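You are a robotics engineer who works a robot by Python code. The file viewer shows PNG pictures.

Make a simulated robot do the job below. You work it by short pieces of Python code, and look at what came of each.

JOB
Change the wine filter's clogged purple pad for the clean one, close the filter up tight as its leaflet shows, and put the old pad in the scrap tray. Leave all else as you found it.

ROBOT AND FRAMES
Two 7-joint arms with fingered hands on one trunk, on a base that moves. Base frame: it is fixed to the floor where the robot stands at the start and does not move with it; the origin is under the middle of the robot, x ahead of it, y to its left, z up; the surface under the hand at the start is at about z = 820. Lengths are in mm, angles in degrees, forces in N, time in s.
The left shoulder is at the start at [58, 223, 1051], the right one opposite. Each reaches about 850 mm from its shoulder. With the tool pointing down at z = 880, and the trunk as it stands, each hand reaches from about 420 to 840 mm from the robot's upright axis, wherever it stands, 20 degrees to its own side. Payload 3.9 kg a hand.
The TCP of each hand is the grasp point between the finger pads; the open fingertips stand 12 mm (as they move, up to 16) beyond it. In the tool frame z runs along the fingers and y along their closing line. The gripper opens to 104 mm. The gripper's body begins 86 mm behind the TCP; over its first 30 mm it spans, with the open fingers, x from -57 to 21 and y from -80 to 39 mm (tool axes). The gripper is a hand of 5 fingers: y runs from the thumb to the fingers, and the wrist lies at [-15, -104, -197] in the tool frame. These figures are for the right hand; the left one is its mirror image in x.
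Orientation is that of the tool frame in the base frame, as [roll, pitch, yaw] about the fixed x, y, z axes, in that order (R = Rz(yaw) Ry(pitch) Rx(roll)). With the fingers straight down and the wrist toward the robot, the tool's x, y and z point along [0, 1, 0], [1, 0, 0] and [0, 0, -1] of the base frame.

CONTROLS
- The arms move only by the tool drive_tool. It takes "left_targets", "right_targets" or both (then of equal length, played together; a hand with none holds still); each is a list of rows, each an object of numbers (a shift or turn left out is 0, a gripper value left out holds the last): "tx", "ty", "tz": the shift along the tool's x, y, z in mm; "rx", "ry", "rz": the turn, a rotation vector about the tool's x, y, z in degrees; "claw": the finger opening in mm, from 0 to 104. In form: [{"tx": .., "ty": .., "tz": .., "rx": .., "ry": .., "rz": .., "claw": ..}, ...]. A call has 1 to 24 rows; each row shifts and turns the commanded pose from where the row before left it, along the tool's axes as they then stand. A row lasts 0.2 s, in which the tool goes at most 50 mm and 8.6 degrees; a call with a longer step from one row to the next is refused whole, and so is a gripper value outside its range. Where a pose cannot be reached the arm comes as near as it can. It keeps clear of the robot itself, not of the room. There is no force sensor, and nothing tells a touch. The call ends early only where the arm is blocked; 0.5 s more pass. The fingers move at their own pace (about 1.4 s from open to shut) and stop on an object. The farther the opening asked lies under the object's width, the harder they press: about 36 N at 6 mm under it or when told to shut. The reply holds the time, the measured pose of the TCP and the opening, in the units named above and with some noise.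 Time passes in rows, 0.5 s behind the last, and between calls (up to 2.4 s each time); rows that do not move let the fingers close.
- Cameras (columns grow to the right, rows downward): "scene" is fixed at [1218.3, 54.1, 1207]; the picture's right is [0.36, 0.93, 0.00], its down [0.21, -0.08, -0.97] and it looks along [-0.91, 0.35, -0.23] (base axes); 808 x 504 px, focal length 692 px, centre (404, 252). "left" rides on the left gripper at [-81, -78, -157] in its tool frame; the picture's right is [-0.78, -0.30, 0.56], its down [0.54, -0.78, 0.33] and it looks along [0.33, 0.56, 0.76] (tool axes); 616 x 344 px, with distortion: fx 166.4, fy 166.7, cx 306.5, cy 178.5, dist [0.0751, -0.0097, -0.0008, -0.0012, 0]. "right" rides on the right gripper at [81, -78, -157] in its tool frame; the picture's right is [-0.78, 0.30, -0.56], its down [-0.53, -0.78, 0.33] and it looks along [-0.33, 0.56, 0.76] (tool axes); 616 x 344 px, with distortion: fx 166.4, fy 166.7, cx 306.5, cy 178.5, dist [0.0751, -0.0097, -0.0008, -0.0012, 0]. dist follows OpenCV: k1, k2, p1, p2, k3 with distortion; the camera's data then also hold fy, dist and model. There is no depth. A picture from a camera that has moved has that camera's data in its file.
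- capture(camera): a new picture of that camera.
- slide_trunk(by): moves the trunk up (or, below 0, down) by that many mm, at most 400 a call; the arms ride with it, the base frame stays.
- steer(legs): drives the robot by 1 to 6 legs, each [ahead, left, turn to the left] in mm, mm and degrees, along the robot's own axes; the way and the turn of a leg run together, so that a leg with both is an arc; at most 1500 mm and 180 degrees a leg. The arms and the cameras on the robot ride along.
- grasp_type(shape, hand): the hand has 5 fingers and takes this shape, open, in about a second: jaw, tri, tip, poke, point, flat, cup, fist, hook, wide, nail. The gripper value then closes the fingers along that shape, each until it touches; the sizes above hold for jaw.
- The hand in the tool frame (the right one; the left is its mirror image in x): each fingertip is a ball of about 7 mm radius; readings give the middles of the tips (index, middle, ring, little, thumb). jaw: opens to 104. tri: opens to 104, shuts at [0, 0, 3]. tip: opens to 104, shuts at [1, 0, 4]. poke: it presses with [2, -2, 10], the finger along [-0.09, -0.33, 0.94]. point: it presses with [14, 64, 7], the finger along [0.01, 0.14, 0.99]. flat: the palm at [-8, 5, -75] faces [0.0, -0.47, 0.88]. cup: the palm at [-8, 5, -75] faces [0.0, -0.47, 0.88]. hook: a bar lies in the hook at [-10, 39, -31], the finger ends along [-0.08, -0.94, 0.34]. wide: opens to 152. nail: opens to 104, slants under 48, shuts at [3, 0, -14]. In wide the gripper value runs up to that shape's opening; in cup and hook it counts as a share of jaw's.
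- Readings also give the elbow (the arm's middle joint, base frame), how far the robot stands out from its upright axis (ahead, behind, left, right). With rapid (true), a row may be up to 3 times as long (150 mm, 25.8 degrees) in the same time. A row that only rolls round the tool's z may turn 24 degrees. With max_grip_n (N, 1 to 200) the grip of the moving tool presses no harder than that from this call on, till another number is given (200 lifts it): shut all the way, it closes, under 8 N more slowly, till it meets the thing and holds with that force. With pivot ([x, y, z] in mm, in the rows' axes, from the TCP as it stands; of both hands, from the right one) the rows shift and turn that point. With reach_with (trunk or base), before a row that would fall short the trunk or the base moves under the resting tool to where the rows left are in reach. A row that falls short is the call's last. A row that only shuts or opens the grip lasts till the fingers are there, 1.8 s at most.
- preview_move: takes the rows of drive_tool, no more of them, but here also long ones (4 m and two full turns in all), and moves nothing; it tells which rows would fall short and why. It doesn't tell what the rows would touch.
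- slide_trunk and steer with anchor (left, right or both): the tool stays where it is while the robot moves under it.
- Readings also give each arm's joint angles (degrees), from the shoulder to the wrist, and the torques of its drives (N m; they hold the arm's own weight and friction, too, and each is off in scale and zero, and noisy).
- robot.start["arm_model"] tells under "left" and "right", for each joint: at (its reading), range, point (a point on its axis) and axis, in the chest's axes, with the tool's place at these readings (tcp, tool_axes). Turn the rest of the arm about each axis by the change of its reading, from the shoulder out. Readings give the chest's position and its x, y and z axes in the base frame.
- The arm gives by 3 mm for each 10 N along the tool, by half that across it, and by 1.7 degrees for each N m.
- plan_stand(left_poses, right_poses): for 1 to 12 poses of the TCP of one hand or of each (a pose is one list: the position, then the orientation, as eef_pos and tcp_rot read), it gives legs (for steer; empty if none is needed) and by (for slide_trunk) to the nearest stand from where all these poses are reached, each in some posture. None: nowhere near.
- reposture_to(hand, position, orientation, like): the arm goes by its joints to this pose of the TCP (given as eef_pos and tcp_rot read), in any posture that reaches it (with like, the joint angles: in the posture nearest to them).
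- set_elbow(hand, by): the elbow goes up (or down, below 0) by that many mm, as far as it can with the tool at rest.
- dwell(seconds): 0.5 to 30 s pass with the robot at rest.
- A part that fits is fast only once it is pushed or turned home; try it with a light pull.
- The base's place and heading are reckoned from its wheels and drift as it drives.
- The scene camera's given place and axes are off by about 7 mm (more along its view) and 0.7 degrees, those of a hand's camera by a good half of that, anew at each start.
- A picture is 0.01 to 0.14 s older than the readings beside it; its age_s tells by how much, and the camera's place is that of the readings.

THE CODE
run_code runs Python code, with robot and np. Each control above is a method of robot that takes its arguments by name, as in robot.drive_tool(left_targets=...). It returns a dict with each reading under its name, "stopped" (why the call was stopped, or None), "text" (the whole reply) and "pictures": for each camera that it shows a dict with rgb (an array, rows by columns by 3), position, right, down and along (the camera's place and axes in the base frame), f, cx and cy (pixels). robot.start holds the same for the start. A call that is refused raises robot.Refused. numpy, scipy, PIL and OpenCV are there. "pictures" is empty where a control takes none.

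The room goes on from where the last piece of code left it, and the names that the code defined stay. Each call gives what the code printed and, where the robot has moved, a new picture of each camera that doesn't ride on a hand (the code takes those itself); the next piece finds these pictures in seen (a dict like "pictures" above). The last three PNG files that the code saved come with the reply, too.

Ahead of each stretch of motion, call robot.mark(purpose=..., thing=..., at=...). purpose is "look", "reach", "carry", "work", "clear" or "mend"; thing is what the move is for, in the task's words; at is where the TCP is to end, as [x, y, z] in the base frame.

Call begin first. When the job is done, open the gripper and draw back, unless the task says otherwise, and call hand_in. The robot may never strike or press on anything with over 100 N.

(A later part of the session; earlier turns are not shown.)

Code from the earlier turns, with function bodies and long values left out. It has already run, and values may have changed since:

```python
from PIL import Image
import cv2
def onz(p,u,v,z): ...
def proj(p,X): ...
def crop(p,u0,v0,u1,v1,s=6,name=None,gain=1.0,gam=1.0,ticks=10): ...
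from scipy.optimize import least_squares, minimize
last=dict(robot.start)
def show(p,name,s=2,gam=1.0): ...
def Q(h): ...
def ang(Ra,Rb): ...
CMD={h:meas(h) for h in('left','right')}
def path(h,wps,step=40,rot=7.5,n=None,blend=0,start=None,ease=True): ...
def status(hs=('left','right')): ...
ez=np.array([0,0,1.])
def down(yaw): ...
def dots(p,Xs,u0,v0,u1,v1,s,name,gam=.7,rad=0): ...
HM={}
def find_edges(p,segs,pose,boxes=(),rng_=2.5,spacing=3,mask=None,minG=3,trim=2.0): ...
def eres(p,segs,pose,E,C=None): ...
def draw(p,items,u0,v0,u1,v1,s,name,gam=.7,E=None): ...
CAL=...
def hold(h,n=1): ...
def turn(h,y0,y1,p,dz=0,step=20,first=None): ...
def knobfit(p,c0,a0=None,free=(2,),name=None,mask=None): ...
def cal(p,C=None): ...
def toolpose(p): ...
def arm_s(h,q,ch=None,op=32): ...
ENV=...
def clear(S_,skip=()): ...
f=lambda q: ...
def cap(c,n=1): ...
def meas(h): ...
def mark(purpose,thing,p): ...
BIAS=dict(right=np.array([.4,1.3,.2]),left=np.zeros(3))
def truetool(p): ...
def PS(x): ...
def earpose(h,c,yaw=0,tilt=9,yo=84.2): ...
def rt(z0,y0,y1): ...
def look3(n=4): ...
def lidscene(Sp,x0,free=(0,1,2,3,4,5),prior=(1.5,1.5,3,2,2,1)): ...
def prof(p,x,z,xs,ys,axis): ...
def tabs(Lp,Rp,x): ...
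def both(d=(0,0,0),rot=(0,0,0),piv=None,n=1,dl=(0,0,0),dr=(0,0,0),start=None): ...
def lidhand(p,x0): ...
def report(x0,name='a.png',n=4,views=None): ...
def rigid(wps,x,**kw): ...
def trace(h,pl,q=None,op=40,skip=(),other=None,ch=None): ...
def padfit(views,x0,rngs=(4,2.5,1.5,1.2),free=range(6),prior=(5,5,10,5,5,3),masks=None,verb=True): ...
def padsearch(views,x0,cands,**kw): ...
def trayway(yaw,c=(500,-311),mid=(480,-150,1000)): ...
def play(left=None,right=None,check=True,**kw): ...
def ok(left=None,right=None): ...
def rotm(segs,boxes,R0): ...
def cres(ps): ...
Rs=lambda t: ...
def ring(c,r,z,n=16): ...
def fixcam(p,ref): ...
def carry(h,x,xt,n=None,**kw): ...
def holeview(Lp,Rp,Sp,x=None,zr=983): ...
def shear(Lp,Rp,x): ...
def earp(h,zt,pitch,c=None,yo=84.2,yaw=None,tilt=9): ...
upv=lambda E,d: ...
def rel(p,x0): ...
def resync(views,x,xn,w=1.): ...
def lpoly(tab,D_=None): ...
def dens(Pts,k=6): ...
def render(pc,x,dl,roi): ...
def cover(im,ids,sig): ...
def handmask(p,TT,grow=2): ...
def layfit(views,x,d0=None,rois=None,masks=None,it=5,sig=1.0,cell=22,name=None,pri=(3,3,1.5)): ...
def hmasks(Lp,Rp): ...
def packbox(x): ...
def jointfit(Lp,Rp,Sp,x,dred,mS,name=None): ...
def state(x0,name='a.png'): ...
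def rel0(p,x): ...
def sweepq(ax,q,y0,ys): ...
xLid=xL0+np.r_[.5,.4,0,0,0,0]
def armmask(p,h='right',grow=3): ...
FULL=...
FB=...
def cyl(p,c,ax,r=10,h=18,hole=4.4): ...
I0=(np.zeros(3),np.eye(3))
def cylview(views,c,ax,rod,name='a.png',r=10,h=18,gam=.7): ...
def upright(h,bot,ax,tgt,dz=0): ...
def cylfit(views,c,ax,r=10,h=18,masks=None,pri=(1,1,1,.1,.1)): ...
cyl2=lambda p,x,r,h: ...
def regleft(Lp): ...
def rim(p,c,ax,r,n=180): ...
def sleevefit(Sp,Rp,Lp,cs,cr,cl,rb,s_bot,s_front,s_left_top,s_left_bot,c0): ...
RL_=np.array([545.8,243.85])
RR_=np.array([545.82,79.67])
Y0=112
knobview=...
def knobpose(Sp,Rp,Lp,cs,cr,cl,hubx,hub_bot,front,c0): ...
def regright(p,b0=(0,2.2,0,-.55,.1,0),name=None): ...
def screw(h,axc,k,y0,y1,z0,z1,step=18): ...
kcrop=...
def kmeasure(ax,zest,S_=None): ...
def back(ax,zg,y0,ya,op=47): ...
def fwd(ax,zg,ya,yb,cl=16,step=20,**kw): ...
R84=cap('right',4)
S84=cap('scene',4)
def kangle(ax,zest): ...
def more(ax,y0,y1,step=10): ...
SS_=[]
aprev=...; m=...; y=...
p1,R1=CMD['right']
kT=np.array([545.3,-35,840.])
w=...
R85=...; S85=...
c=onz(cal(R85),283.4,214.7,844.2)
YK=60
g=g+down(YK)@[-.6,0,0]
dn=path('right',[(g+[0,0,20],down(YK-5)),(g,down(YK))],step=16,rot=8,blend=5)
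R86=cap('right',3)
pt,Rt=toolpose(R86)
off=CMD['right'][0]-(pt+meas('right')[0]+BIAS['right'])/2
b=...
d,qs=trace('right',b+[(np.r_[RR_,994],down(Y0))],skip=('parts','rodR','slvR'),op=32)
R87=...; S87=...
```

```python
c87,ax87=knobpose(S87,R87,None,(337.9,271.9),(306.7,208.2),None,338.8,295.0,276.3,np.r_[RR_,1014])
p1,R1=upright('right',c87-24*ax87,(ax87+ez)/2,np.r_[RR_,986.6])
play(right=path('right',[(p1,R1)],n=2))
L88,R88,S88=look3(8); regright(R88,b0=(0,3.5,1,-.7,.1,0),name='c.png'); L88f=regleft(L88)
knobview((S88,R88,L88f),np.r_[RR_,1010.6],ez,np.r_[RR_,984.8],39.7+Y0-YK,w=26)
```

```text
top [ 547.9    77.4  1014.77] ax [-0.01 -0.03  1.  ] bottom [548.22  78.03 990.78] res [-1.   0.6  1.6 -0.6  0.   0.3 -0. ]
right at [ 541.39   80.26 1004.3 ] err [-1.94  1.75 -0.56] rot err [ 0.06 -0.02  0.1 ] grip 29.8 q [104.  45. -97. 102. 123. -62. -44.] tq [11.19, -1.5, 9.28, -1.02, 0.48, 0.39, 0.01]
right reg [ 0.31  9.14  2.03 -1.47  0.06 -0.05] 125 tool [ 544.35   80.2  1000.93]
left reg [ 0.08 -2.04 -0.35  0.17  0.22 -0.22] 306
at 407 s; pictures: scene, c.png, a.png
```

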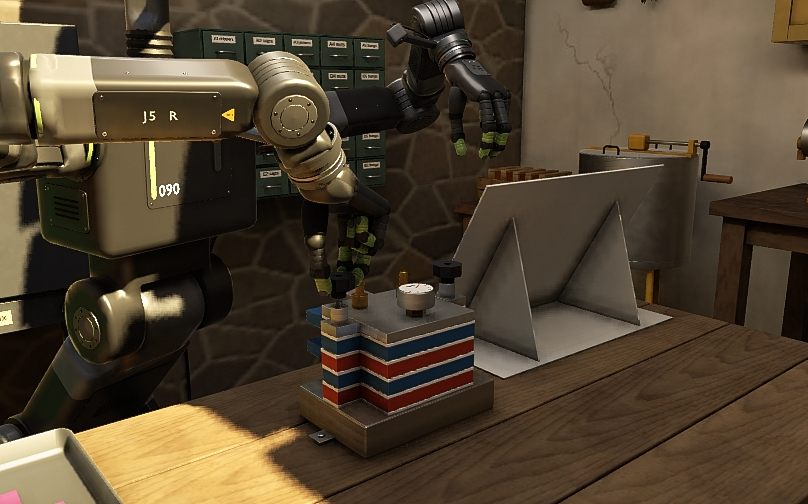

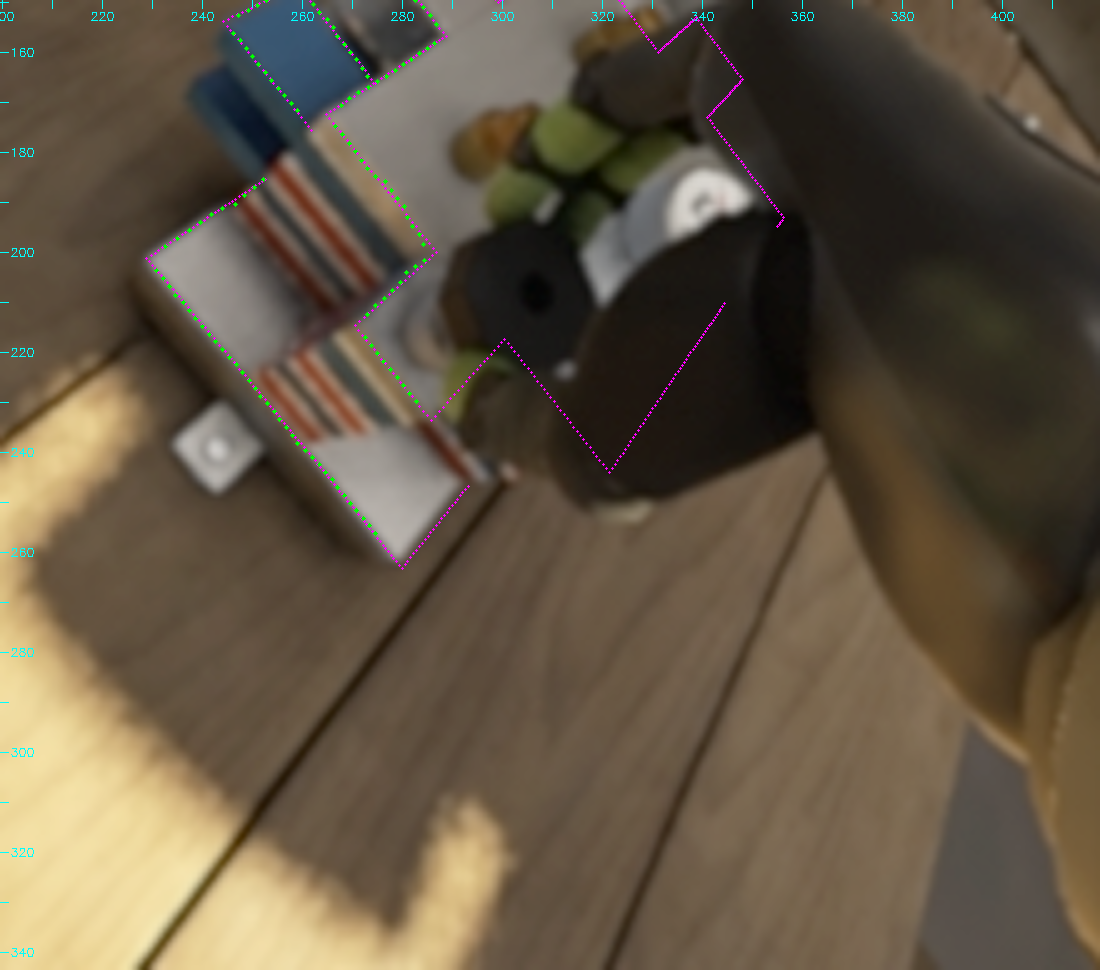

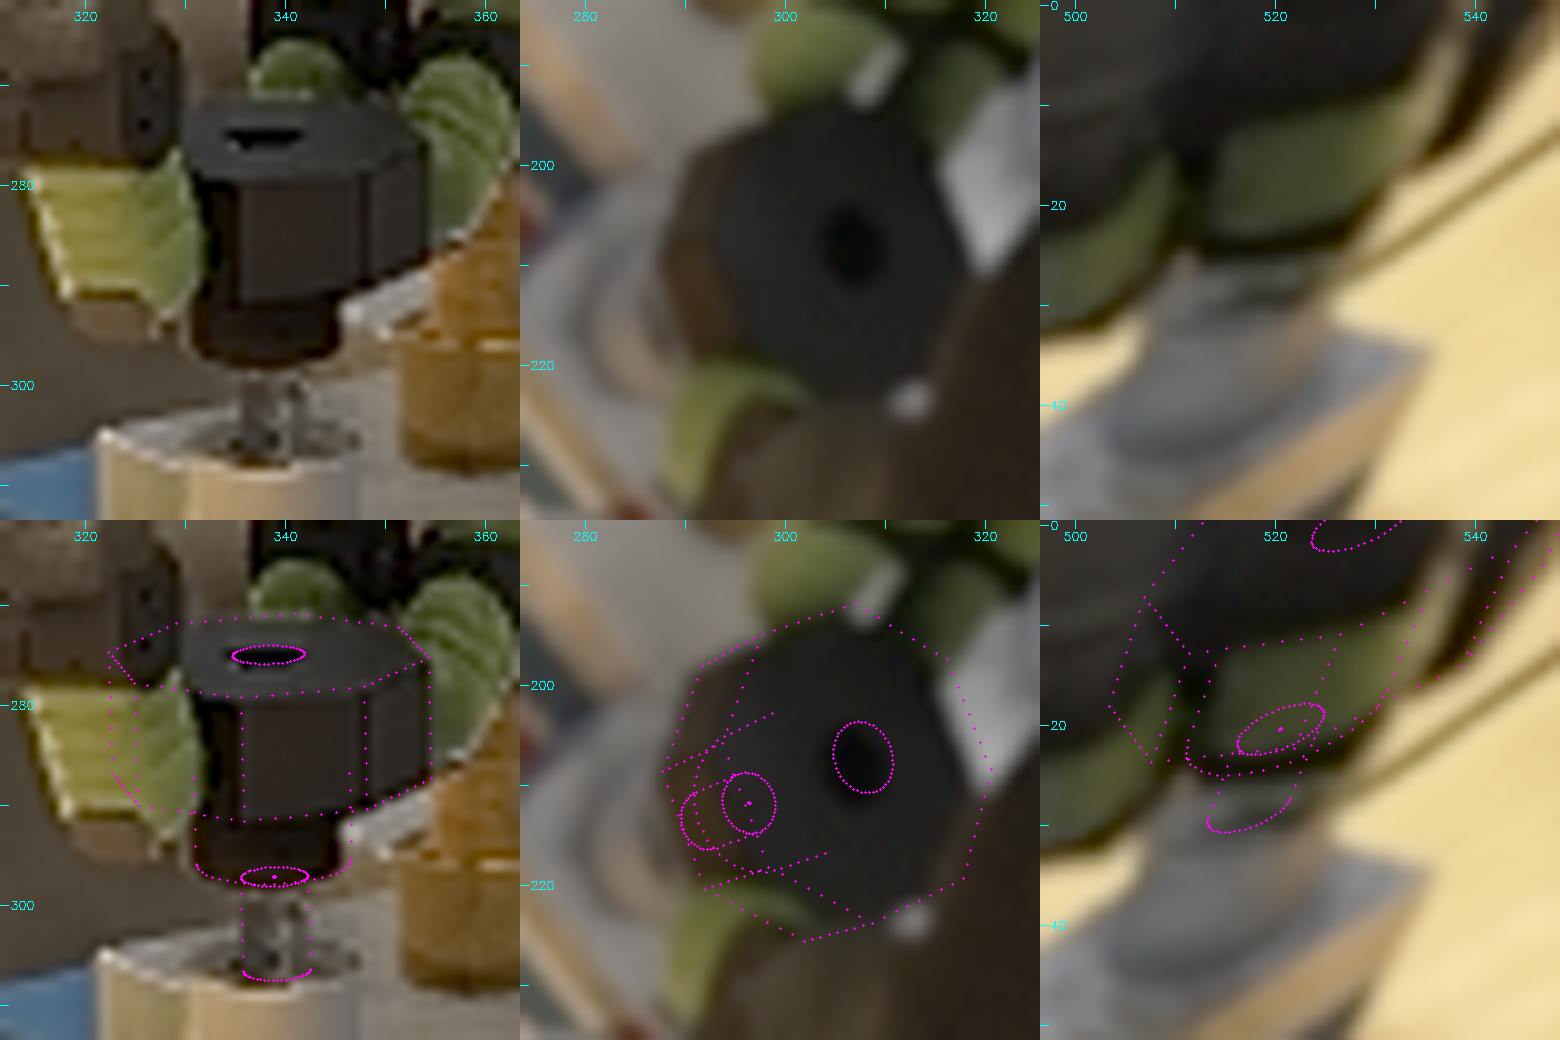

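```python
import inspect
c,ax=knobpose(S88,R88,None,(337.9,275.2),(306.7,208.2),None,338.1,298.3,279.4,np.r_[RR_,1010.6])
status(('right',))
L89,R89,S89=look3(4)
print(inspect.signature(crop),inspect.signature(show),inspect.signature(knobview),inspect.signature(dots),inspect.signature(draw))
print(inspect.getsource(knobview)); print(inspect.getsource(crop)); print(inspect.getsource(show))
```

```text
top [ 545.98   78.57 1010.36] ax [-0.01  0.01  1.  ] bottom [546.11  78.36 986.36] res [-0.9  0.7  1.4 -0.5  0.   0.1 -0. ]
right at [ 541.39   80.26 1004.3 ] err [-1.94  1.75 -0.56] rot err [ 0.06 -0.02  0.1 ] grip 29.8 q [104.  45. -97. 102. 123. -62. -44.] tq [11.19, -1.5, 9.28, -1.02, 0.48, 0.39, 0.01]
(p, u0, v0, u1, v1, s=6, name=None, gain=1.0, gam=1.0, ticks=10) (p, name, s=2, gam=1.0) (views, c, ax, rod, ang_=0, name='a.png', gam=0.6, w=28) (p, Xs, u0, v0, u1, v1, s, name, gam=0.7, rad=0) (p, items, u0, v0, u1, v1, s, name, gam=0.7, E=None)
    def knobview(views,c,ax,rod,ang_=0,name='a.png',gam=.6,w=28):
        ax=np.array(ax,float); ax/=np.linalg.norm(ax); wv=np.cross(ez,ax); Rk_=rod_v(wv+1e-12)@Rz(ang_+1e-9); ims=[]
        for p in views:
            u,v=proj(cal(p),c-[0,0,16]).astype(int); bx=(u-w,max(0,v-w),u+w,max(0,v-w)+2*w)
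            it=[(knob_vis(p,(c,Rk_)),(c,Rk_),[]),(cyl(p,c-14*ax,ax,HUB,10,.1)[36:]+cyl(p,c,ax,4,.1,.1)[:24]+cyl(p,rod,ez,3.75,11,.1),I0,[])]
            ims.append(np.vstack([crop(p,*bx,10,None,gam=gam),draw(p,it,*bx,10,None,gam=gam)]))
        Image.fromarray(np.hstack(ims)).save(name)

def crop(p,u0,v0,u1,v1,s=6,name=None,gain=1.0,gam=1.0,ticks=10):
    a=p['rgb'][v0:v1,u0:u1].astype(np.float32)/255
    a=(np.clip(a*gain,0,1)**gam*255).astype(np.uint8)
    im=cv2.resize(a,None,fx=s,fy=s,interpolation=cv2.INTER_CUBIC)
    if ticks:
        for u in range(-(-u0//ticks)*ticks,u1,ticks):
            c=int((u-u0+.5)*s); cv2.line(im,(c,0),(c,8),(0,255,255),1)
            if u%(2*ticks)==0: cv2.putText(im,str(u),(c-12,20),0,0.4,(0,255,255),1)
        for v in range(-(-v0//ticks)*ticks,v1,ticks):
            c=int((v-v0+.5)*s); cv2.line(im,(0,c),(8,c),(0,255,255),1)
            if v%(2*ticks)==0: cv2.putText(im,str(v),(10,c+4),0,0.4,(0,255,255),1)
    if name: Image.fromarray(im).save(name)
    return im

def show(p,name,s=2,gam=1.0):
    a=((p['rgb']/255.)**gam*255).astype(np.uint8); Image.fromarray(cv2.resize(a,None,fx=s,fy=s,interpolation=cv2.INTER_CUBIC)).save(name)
at 407 s; pictures: none, as the robot has not moved
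```

```python
p,R=CMD['right']; p1=p+[-0.1,1.1,0]
mark('carry','right knob',p1-[0,0,9])
ps=[(p1,R),(p1-[0,0,.7],R)]+[(p1-[0,0,z],R) for z in (1.8,3.0,4.2,5.0)]
play(right=ps,quiet=True); status(('right',))
L90,R90,S90=look3(4)
a=crop(S89,310,255,366,320,10,None,gam=.6); b=crop(S90,310,255,366,320,10,None,gam=.6)
Image.fromarray(np.hstack([a,b])).save('a.png')
print(kmeasure(RR_,1005.5,S90)[:3])
```

```text
right at [ 540.98   80.29 1001.7 ] err [-2.25  0.68  1.84] rot err [ 0.1  -0.12  0.1 ] grip 30.2 q [104.  45. -97. 102. 122. -61. -44.] tq [8.64, -1.94, 6.33, -0.53, -0.15, 0.25, 0.01]
(np.float64(1004.19), np.float64(45.0), 22)
at 408 s; pictures: scene, a.png
```

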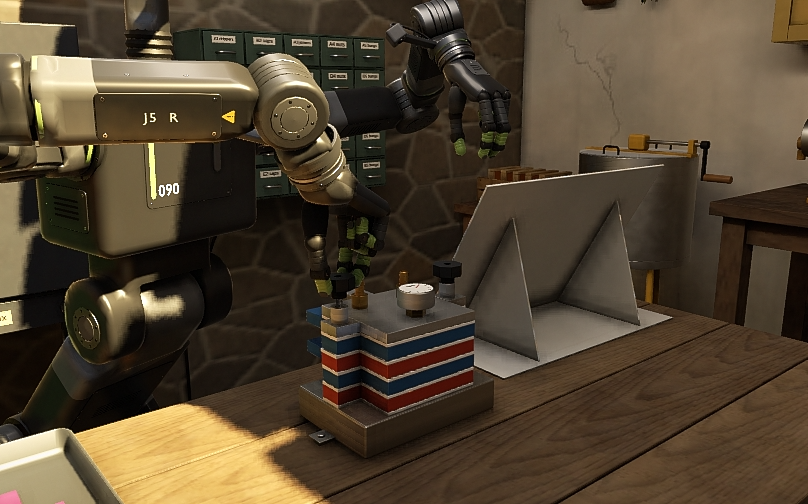

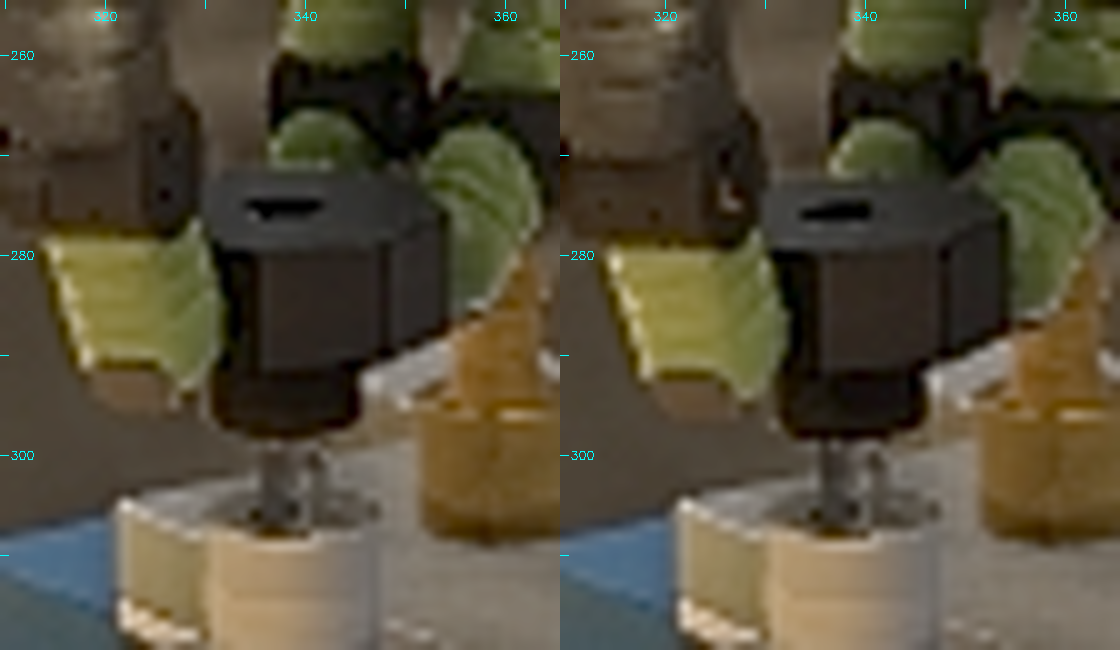

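```python
knobview([R89,R90],np.r_[RR_,1010.3],ez,np.r_[RR_,986],0,'a.png',w=28)
knobview([L89,L90],np.r_[RR_,1010.3],ez,np.r_[RR_,986],0,'b.png',w=28)
show(R90,'c.png',2,.7)
for p in (R89,R90,L90,S90): print(cal(p)['position'], (np.r_[RR_,986]-cal(p)['position']), cal(p)['right'])
print(toolpose(R89)[0],toolpose(R90)[0],BIAS)
```

```text
[ 498.31  -21.28 1168.15] [  47.51  100.95 -182.15] [0.61 0.58 0.54]
[ 496.74  -21.52 1165.46] [  49.08  101.19 -179.46] [0.61 0.57 0.55]
[ 318.59  351.14 1278.26] [ 227.23 -271.47 -292.26] [-0.3  -0.78 -0.55]
[1171.25 -332.17 1211.32] [-625.43  411.84 -225.32] [ 0.63  0.78 -0.  ]
[ 540.78   80.53 1004.46] [ 540.05   80.58 1002.17] {'right': array([0.4, 1.3, 0.2]), 'left': array([0., 0., 0.])}
at 408 s; pictures: a.png, b.png, c.png
```

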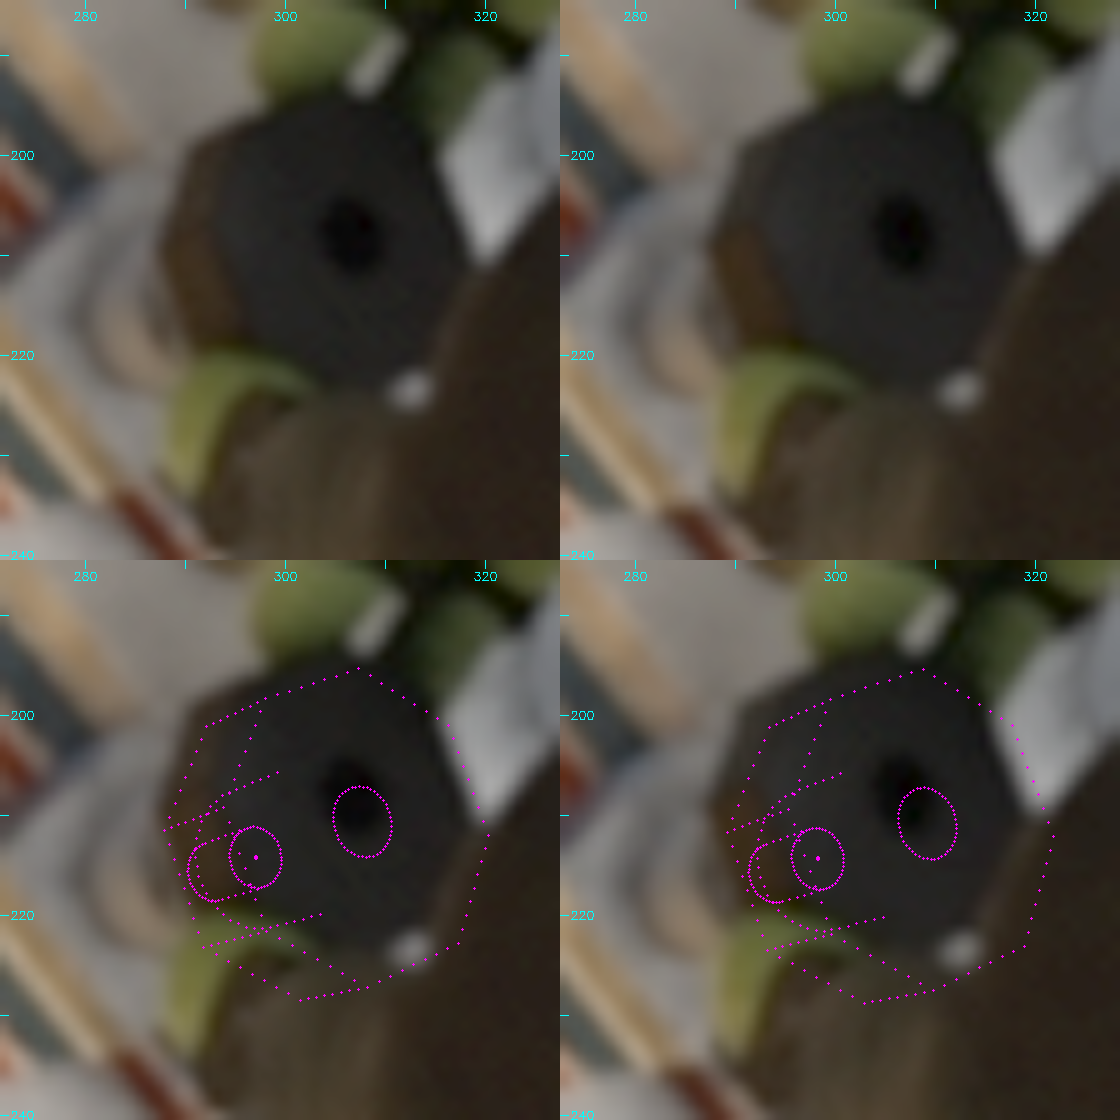

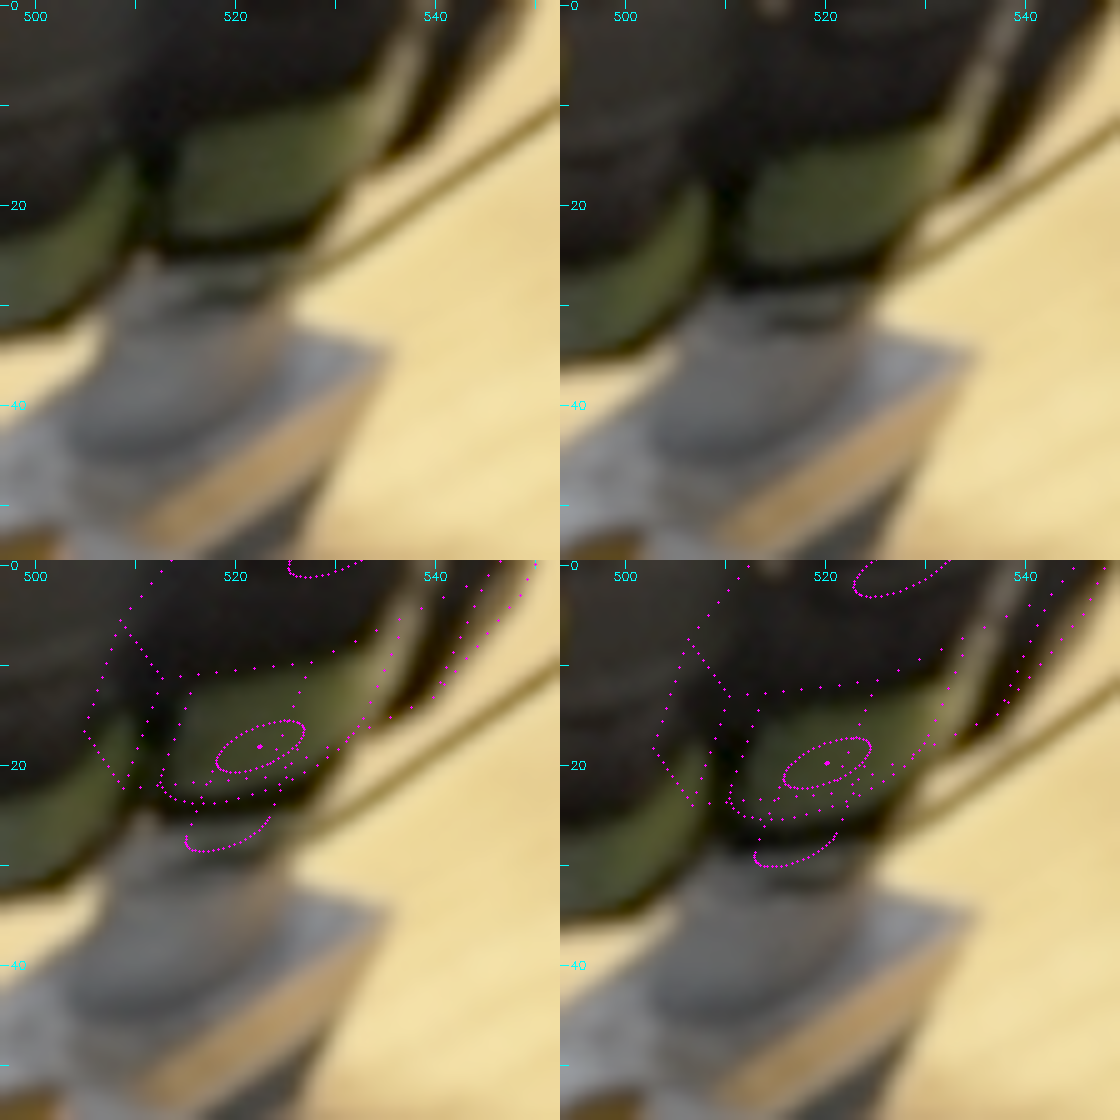

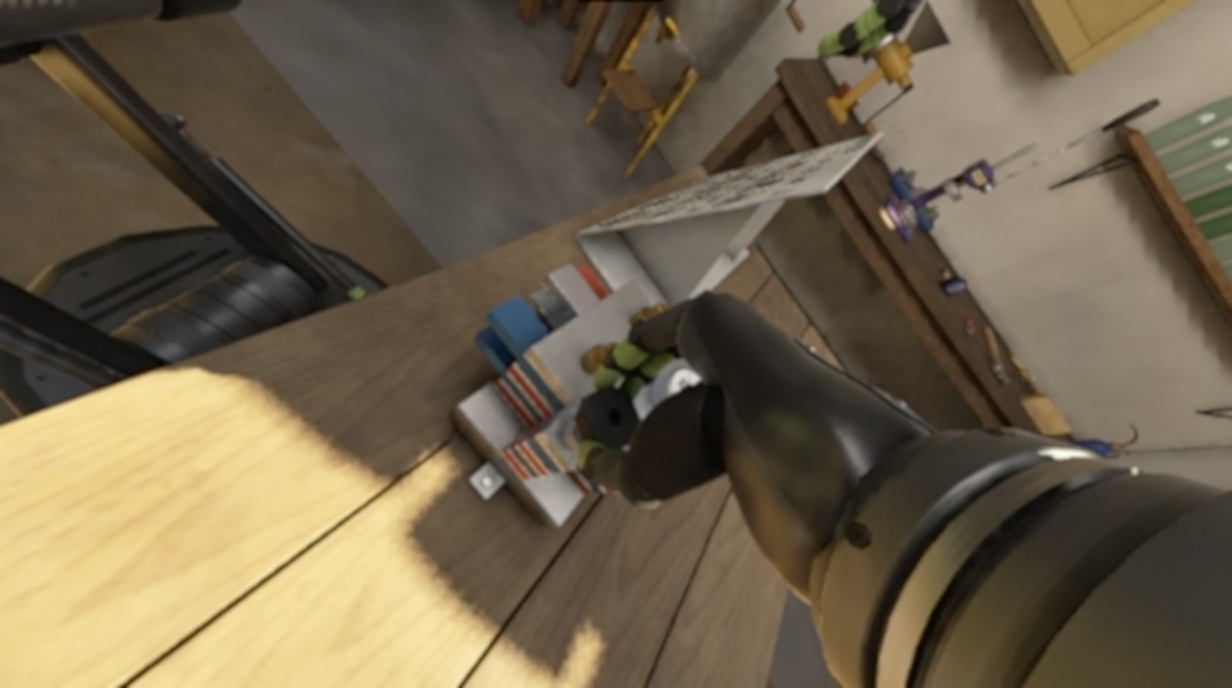

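```python
print(CAL['right'],[CAL.get(id(p)) for p in (R88,R89,R90,L89,L90,S89,S90)])
for n,p in (('R84',R84),('R85',R85),('R86',R86),('R87',R87),('R88',R88)): print(n,CAL.get(id(p)),toolpose(p)[0],truetool(p)[0])
Rn=cap('right',8); CAL.pop(id(Rn),None)
sl=cyl(Rn,np.r_[RR_,973.3],ez,10,18,4.4)
a=draw(Rn,[(FULL,PS(xLid),FB),(sl,I0,[])],220,130,340,270,6,None,gam=.7)
regright(Rn)
b=draw(Rn,[(FULL,PS(xLid),FB),(sl,I0,[])],220,130,340,270,6,None,gam=.7)
Image.fromarray(np.hstack([a,b])).save('a.png'); crop(Rn,220,130,340,270,8,'b.png',gam=.7);
```

```text
[ 3.68  0.5  -4.17  0.13  0.19  0.06] [array([ 0.31,  9.14,  2.03, -1.47,  0.06, -0.05]), None, None, None, None, None, None]
R84 None [546.66 241.92 994.55] [546.66 241.92 994.55]
R85 None [548.62 -36.2  883.13] [548.62 -36.2  883.13]
R86 None [542.66 -34.71 839.66] [542.66 -34.71 839.66]
R87 [ 0.21  7.53  3.22 -1.29  0.04 -0.15] [ 543.51   78.24 1009.21] [ 546.37   79.14 1005.16]
R88 [ 0.31  9.14  2.03 -1.47  0.06 -0.05] [ 540.78   80.53 1004.46] [ 544.35   80.2  1000.93]
right reg [ 0.67  6.75  2.75 -1.28  0.07 -0.14] 125 tool [542.47  81.72 998.91]
at 408 s; pictures: a.png, b.png
```

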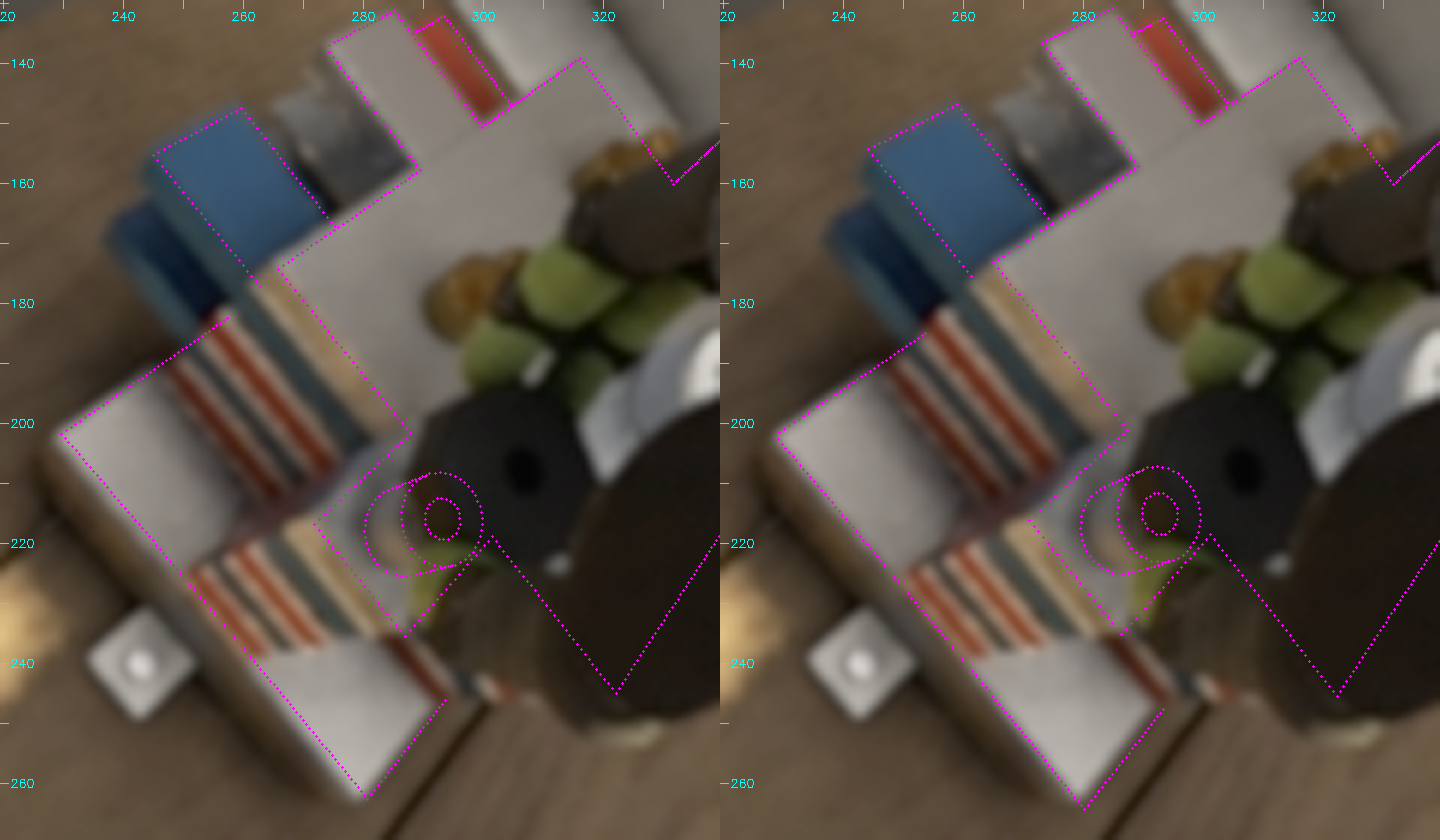

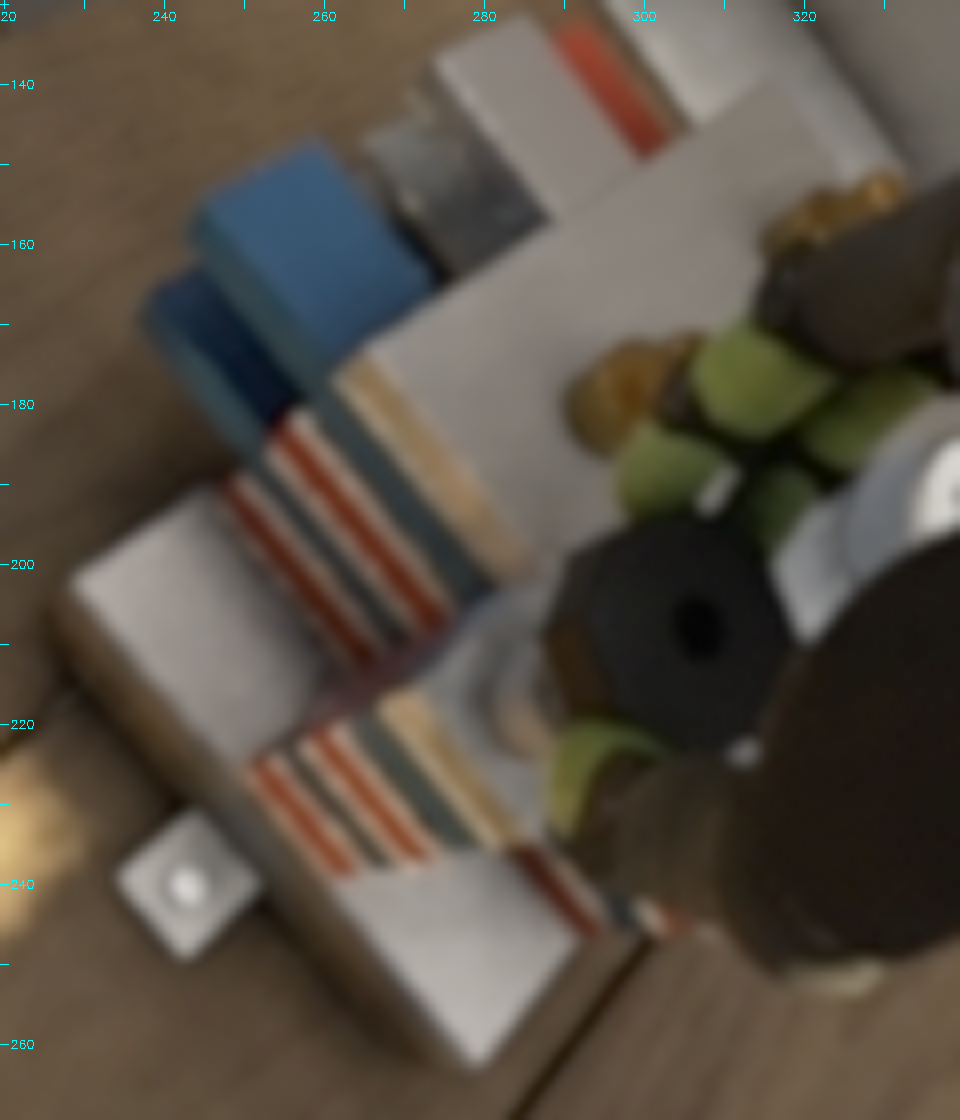

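```python
def regtight(p,sp=1.5,sr=.12,b0=np.zeros(6),q=True):
    best=None
    m=HM['right'].astype(np.uint8) if 'right' in HM else None
    for d in([0,0,0],[1.5,0,0],[-1.5,0,0],[0,1.5,0],[0,-1.5,0]):
        CAL[id(p)]=b0+np.r_[d,0,0,0]
        for rg_ in(2.5,1.6,1.2):
            E=find_edges(p,FULL,PS(xLid),FB,rng_=rg_,spacing=2)
            def f_(y):
                C=dict(CAL);C[id(p)]=y; return np.r_[eres(p,FULL,PS(xLid),E,C),2*(y-b0)/np.array([sp,sp,sp,sr,sr,sr])]
            def g_(y):
                r=f_(y); r[:-6]=np.sign(r[:-6])*np.sqrt(.16*np.log1p(r[:-6]**2/.16))*2; return r
            s=least_squares(g_,CAL[id(p)]); CAL[id(p)]=s.x
        sc=np.sum(np.exp(-f_(s.x)[:-6]**2/.2))
        if best is None or sc>best[0]: best=(sc,s.x.copy(),E)
    CAL[id(p)]=best[1]; print('reg',best[1],round(best[0]),'tool',truetool(p)[0]); return best[2]
def darkc(p,uv,r=4.5):
    g=p['rgb'].astype(float).mean(2); c=np.array(uv,float)
    for _ in range(5):
        yy,xx=np.mgrid[:g.shape[0],:g.shape[1]]; d=np.hypot(xx-c[0],yy-c[1]); bg=np.median(g[(d>r)&(d<r+1.5)]); w=np.clip(bg-g-2,0,None)*(d<=r); c=np.array([(w*xx).sum(),(w*yy).sum()])/w.sum()
    return c
h=darkc(Rn,(306.8,207.9)); print('hole',h)
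cs=(337.2,275.6)
for mode in ('raw','tight','free'):
    CAL.pop(id(Rn),None)
    if mode=='tight': E=regtight(Rn); draw(Rn,[(FULL,PS(xLid),FB),(sl,I0,[])],220,130,340,270,8,'a.png',gam=.7,E=E)
    if mode=='free': regright(Rn)
    print(mode,'on-axis',proj(cal(Rn),np.r_[RR_,1009.3]))
    knobpose(S90,Rn,None,cs,h,None,338.5,298.3,279.7,np.r_[RR_,1010.])
for n in ('R78','R79','R80','R81','R82'):
    p=globals()[n]; print(n,CAL.get(id(p)),toolpose(p)[0],truetool(p)[0])
```

```text
hole [306.95 207.98]
raw on-axis [308.79 211.01]
top [ 541.99   80.56 1008.98] ax [-0.03 -0.03  1.  ] bottom [542.62  81.19 984.99] res [-0.1 -0.1  0.2 -0.1 -0.   0.2 -0. ]
reg [ 0.38  0.91  1.37 -0.05 -0.06  0.03] 88 tool [ 541.14   81.41 1001.17]
tight on-axis [308.28 210.58]
top [ 542.6    80.29 1009.22] ax [-0.02 -0.03  1.  ] bottom [543.07  80.9  985.23] res [ 0.2 -0.3 -0.3  0.1  0.   0.2 -0. ]
right reg [ 0.67  6.75  2.75 -1.28  0.07 -0.14] 125 tool [542.47  81.72 998.91]
free on-axis [308.51 209.28]
top [ 543.61   79.37 1009.48] ax [-0.03 -0.03  1.  ] bottom [544.39  80.03 985.5 ] res [-0.4  0.   0.7 -0.3  0.   0.5 -0. ]
R78 [-0.55  2.1   0.13 -0.57  0.09  0.03] [ 546.93  245.54 1011.6 ] [ 546.59  245.27 1010.73]
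R79 [-1.11  1.58 -1.52 -0.43  0.02 -0.09] [ 545.52  242.92 1006.24] [ 544.74  241.33 1006.48]
R80 [-0.12  2.57  0.23 -0.57  0.14  0.05] [ 541.56  243.25 1003.21] [ 541.79  242.95 1002.27]
R81 [-0.19  3.7  -1.15 -0.53  0.03  0.02] [ 543.3   244.42 1003.18] [ 544.54  242.72 1003.03]
R82 [-3.08  4.3  -2.74 -1.34 -0.7  -0.24] [ 545.13  243.66 1000.27] [ 544.22  242.09 1001.39]
at 408 s; pictures: a.png
```

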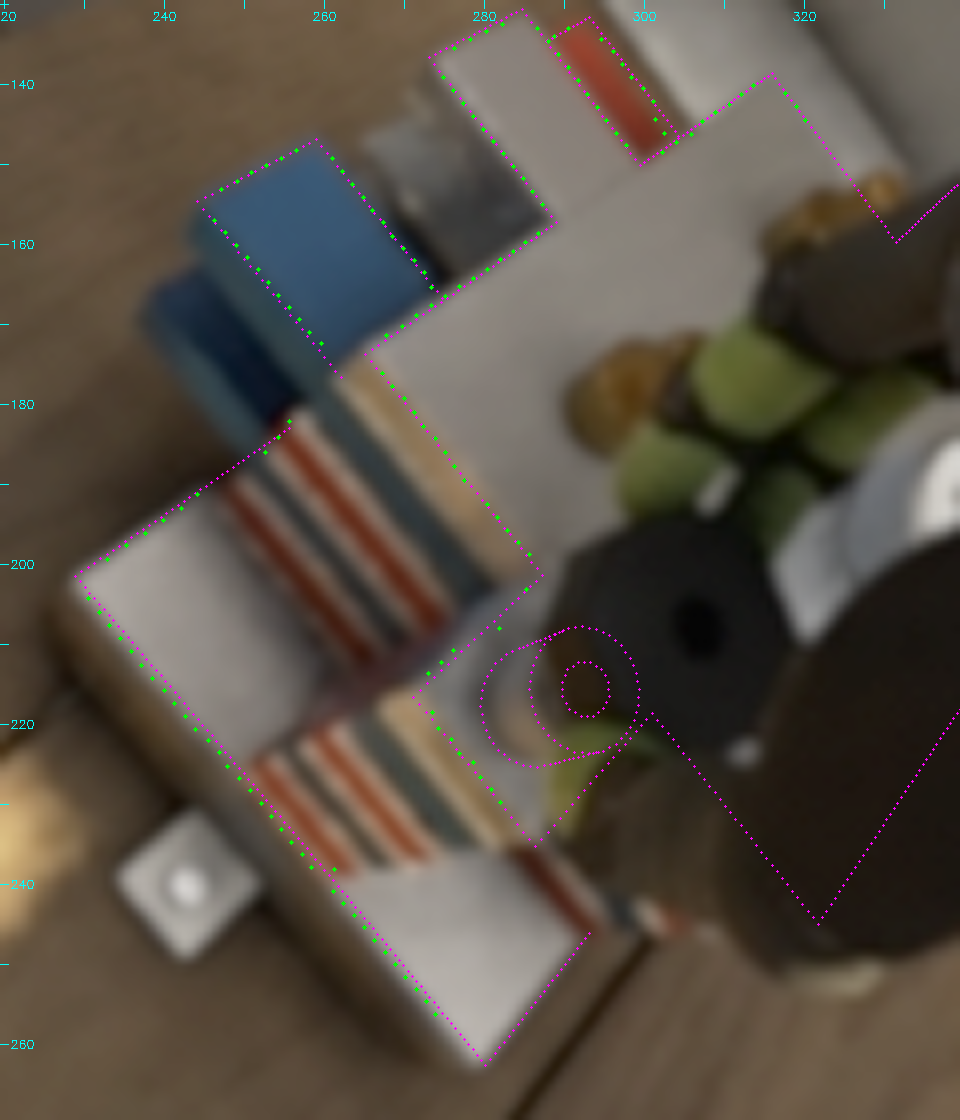

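```python
p,R=CMD['right']; p1=np.array([545.9,77.5,1006.0])
mark('mend','right knob',p1)
play(right=[(np.r_[p[:2],1003.5],R),(np.r_[p[:2]+.4*(p1-p)[:2],1006.3],R),(p1,R)],quiet=True); status(('right',))
R91=cap('right',8); S91=cap('scene',6); CAL.pop(id(R91),None); CAL.pop(id(S91),None)
Image.fromarray(np.hstack([crop(x,315,262,362,312,12,None,gam=.6) for x in (S89,S90,S91)])).save('a.png')
h=darkc(R91,(306.8,207.9)); print('hole',h,darkc(R89,(306.8,207.9)), toolpose(R91)[0])
E=regtight(R91); print(proj(cal(R91),np.r_[RR_,1010.5])); ct=CAL[id(R91)].copy(); regright(R91); print(proj(cal(R91),np.r_[RR_,1010.5])); cf=CAL[id(R91)].copy()
```

```text
right at [ 543.17   77.99 1004.9 ] err [-2.73  0.49 -1.1 ] rot err [-0.07  0.03  0.1 ] grip 28.6 q [104.  45. -96. 102. 123. -62. -44.] tq [11.14, -0.83, 9.76, -1.06, 0.55, 0.34, 0.07]
hole [306.76 208.23] [306.87 208.11] [ 544.14   78.74 1005.46]
reg [-0.01  0.91 -0.16  0.01  0.02  0.03] 96 tool [ 544.81   78.1  1005.24]
[306.58 206.69]
right reg [-0.37  6.79  3.65 -1.3   0.12 -0.22] 129 tool [ 545.86   79.76 1000.84]
[307.27 205.94]
at 409 s; pictures: scene, a.png
```

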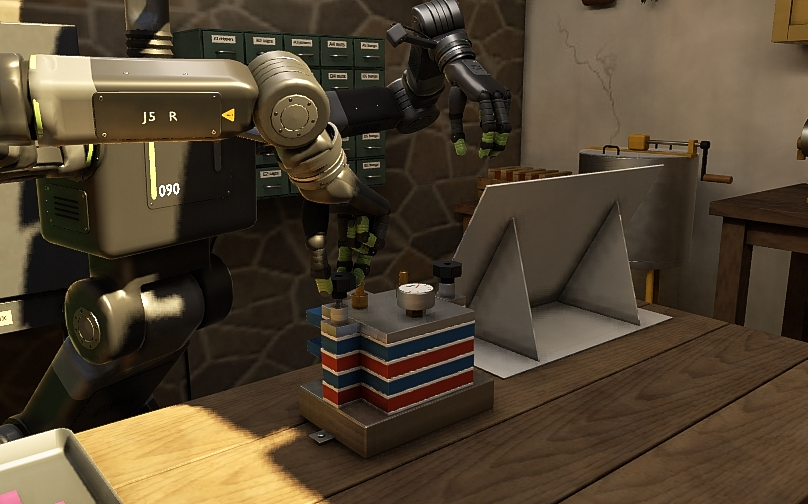

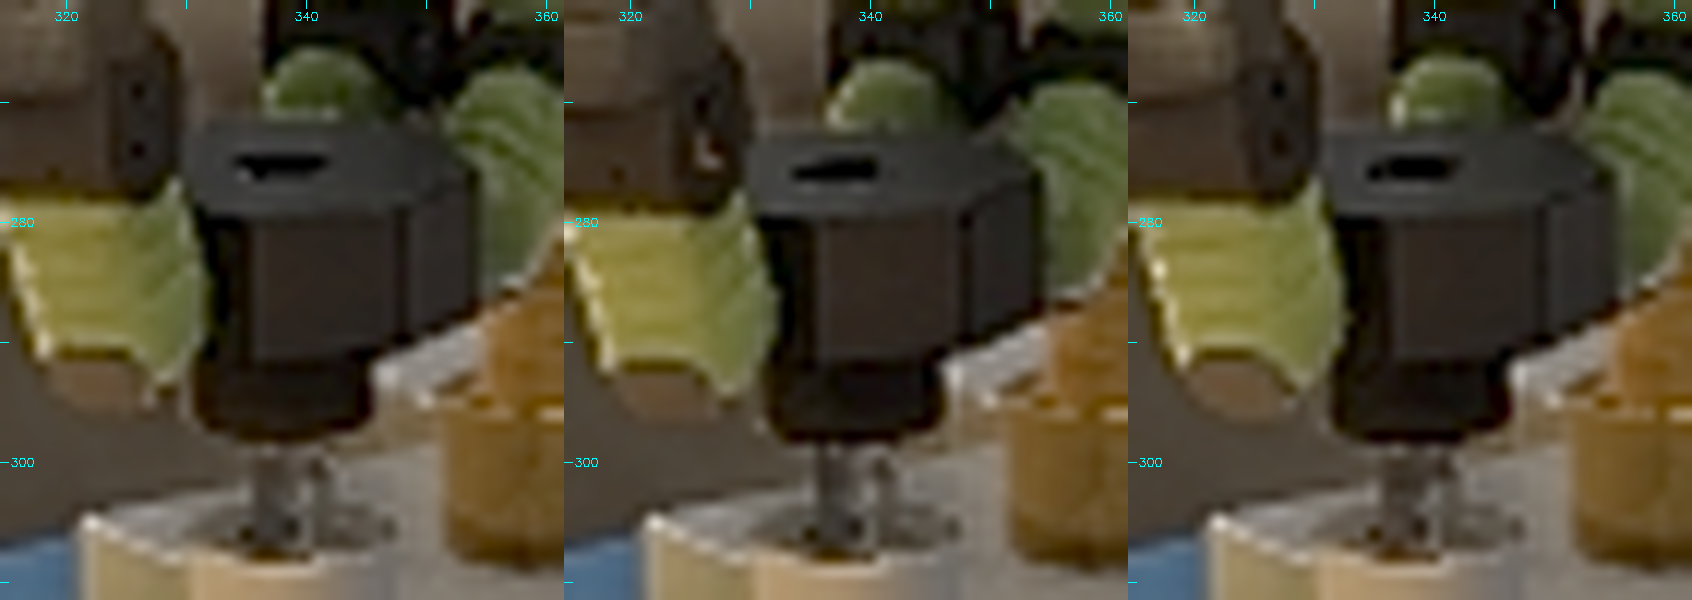

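```python
for nm,cc in (('tight',ct),('free',cf)):
    CAL[id(R91)]=cc; print(nm); knobpose(S91,R91,None,(338.2,275.4),h,None,338.9,298.3,279.5,np.r_[RR_,1010.])
# direct image shift of the fixed world between Rn (on the tip) and R91, and R89
def shift(p,q,box):
    u0,v0,u1,v1=box; a=p['rgb'][v0:v1,u0:u1].astype(np.float32).mean(2); b=q['rgb'].astype(np.float32).mean(2)
    W=np.array([[1,0,u0],[0,1,v0]],np.float32); cc,W=cv2.findTransformECC(a,b,W,cv2.MOTION_TRANSLATION,(3,100,1e-5),None,1); return (W[:,2]-[u0,v0]).round(2),round(cc,3)
for box in [(258,205,284,238),(250,150,290,185),(232,230,254,250),(288,168,298,190)]:
    print(box,shift(R89,Rn,box),shift(R89,R91,box))
```

```text
tight
top [ 547.17   78.53 1010.63] ax [-0.01 -0.    1.  ] bottom [547.33  78.63 986.64] res [-0.  -0.1  0.1 -0.   0.   0.2 -0. ]
free
top [ 547.46   77.98 1010.62] ax [-0.02 -0.01  1.  ] bottom [548.04  78.16 986.63] res [-0.9  0.4  1.5 -0.6 -0.   0.5 -0. ]
(258, 205, 284, 238) (array([0.24, 0.91]), 0.97) (array([-0.51, -1.47]), 0.965)
(250, 150, 290, 185) (array([0.35, 0.62]), 0.991) (array([-0.43, -1.08]), 0.99)
(232, 230, 254, 250) (array([-0.04,  1.07]), 0.994) (array([-0.31, -1.  ]), 0.997)
(288, 168, 298, 190) (array([0.42, 0.6 ]), 0.997) (array([-0.48, -1.26]), 0.994)
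at 409 s; pictures: none, as the robot has not moved
```

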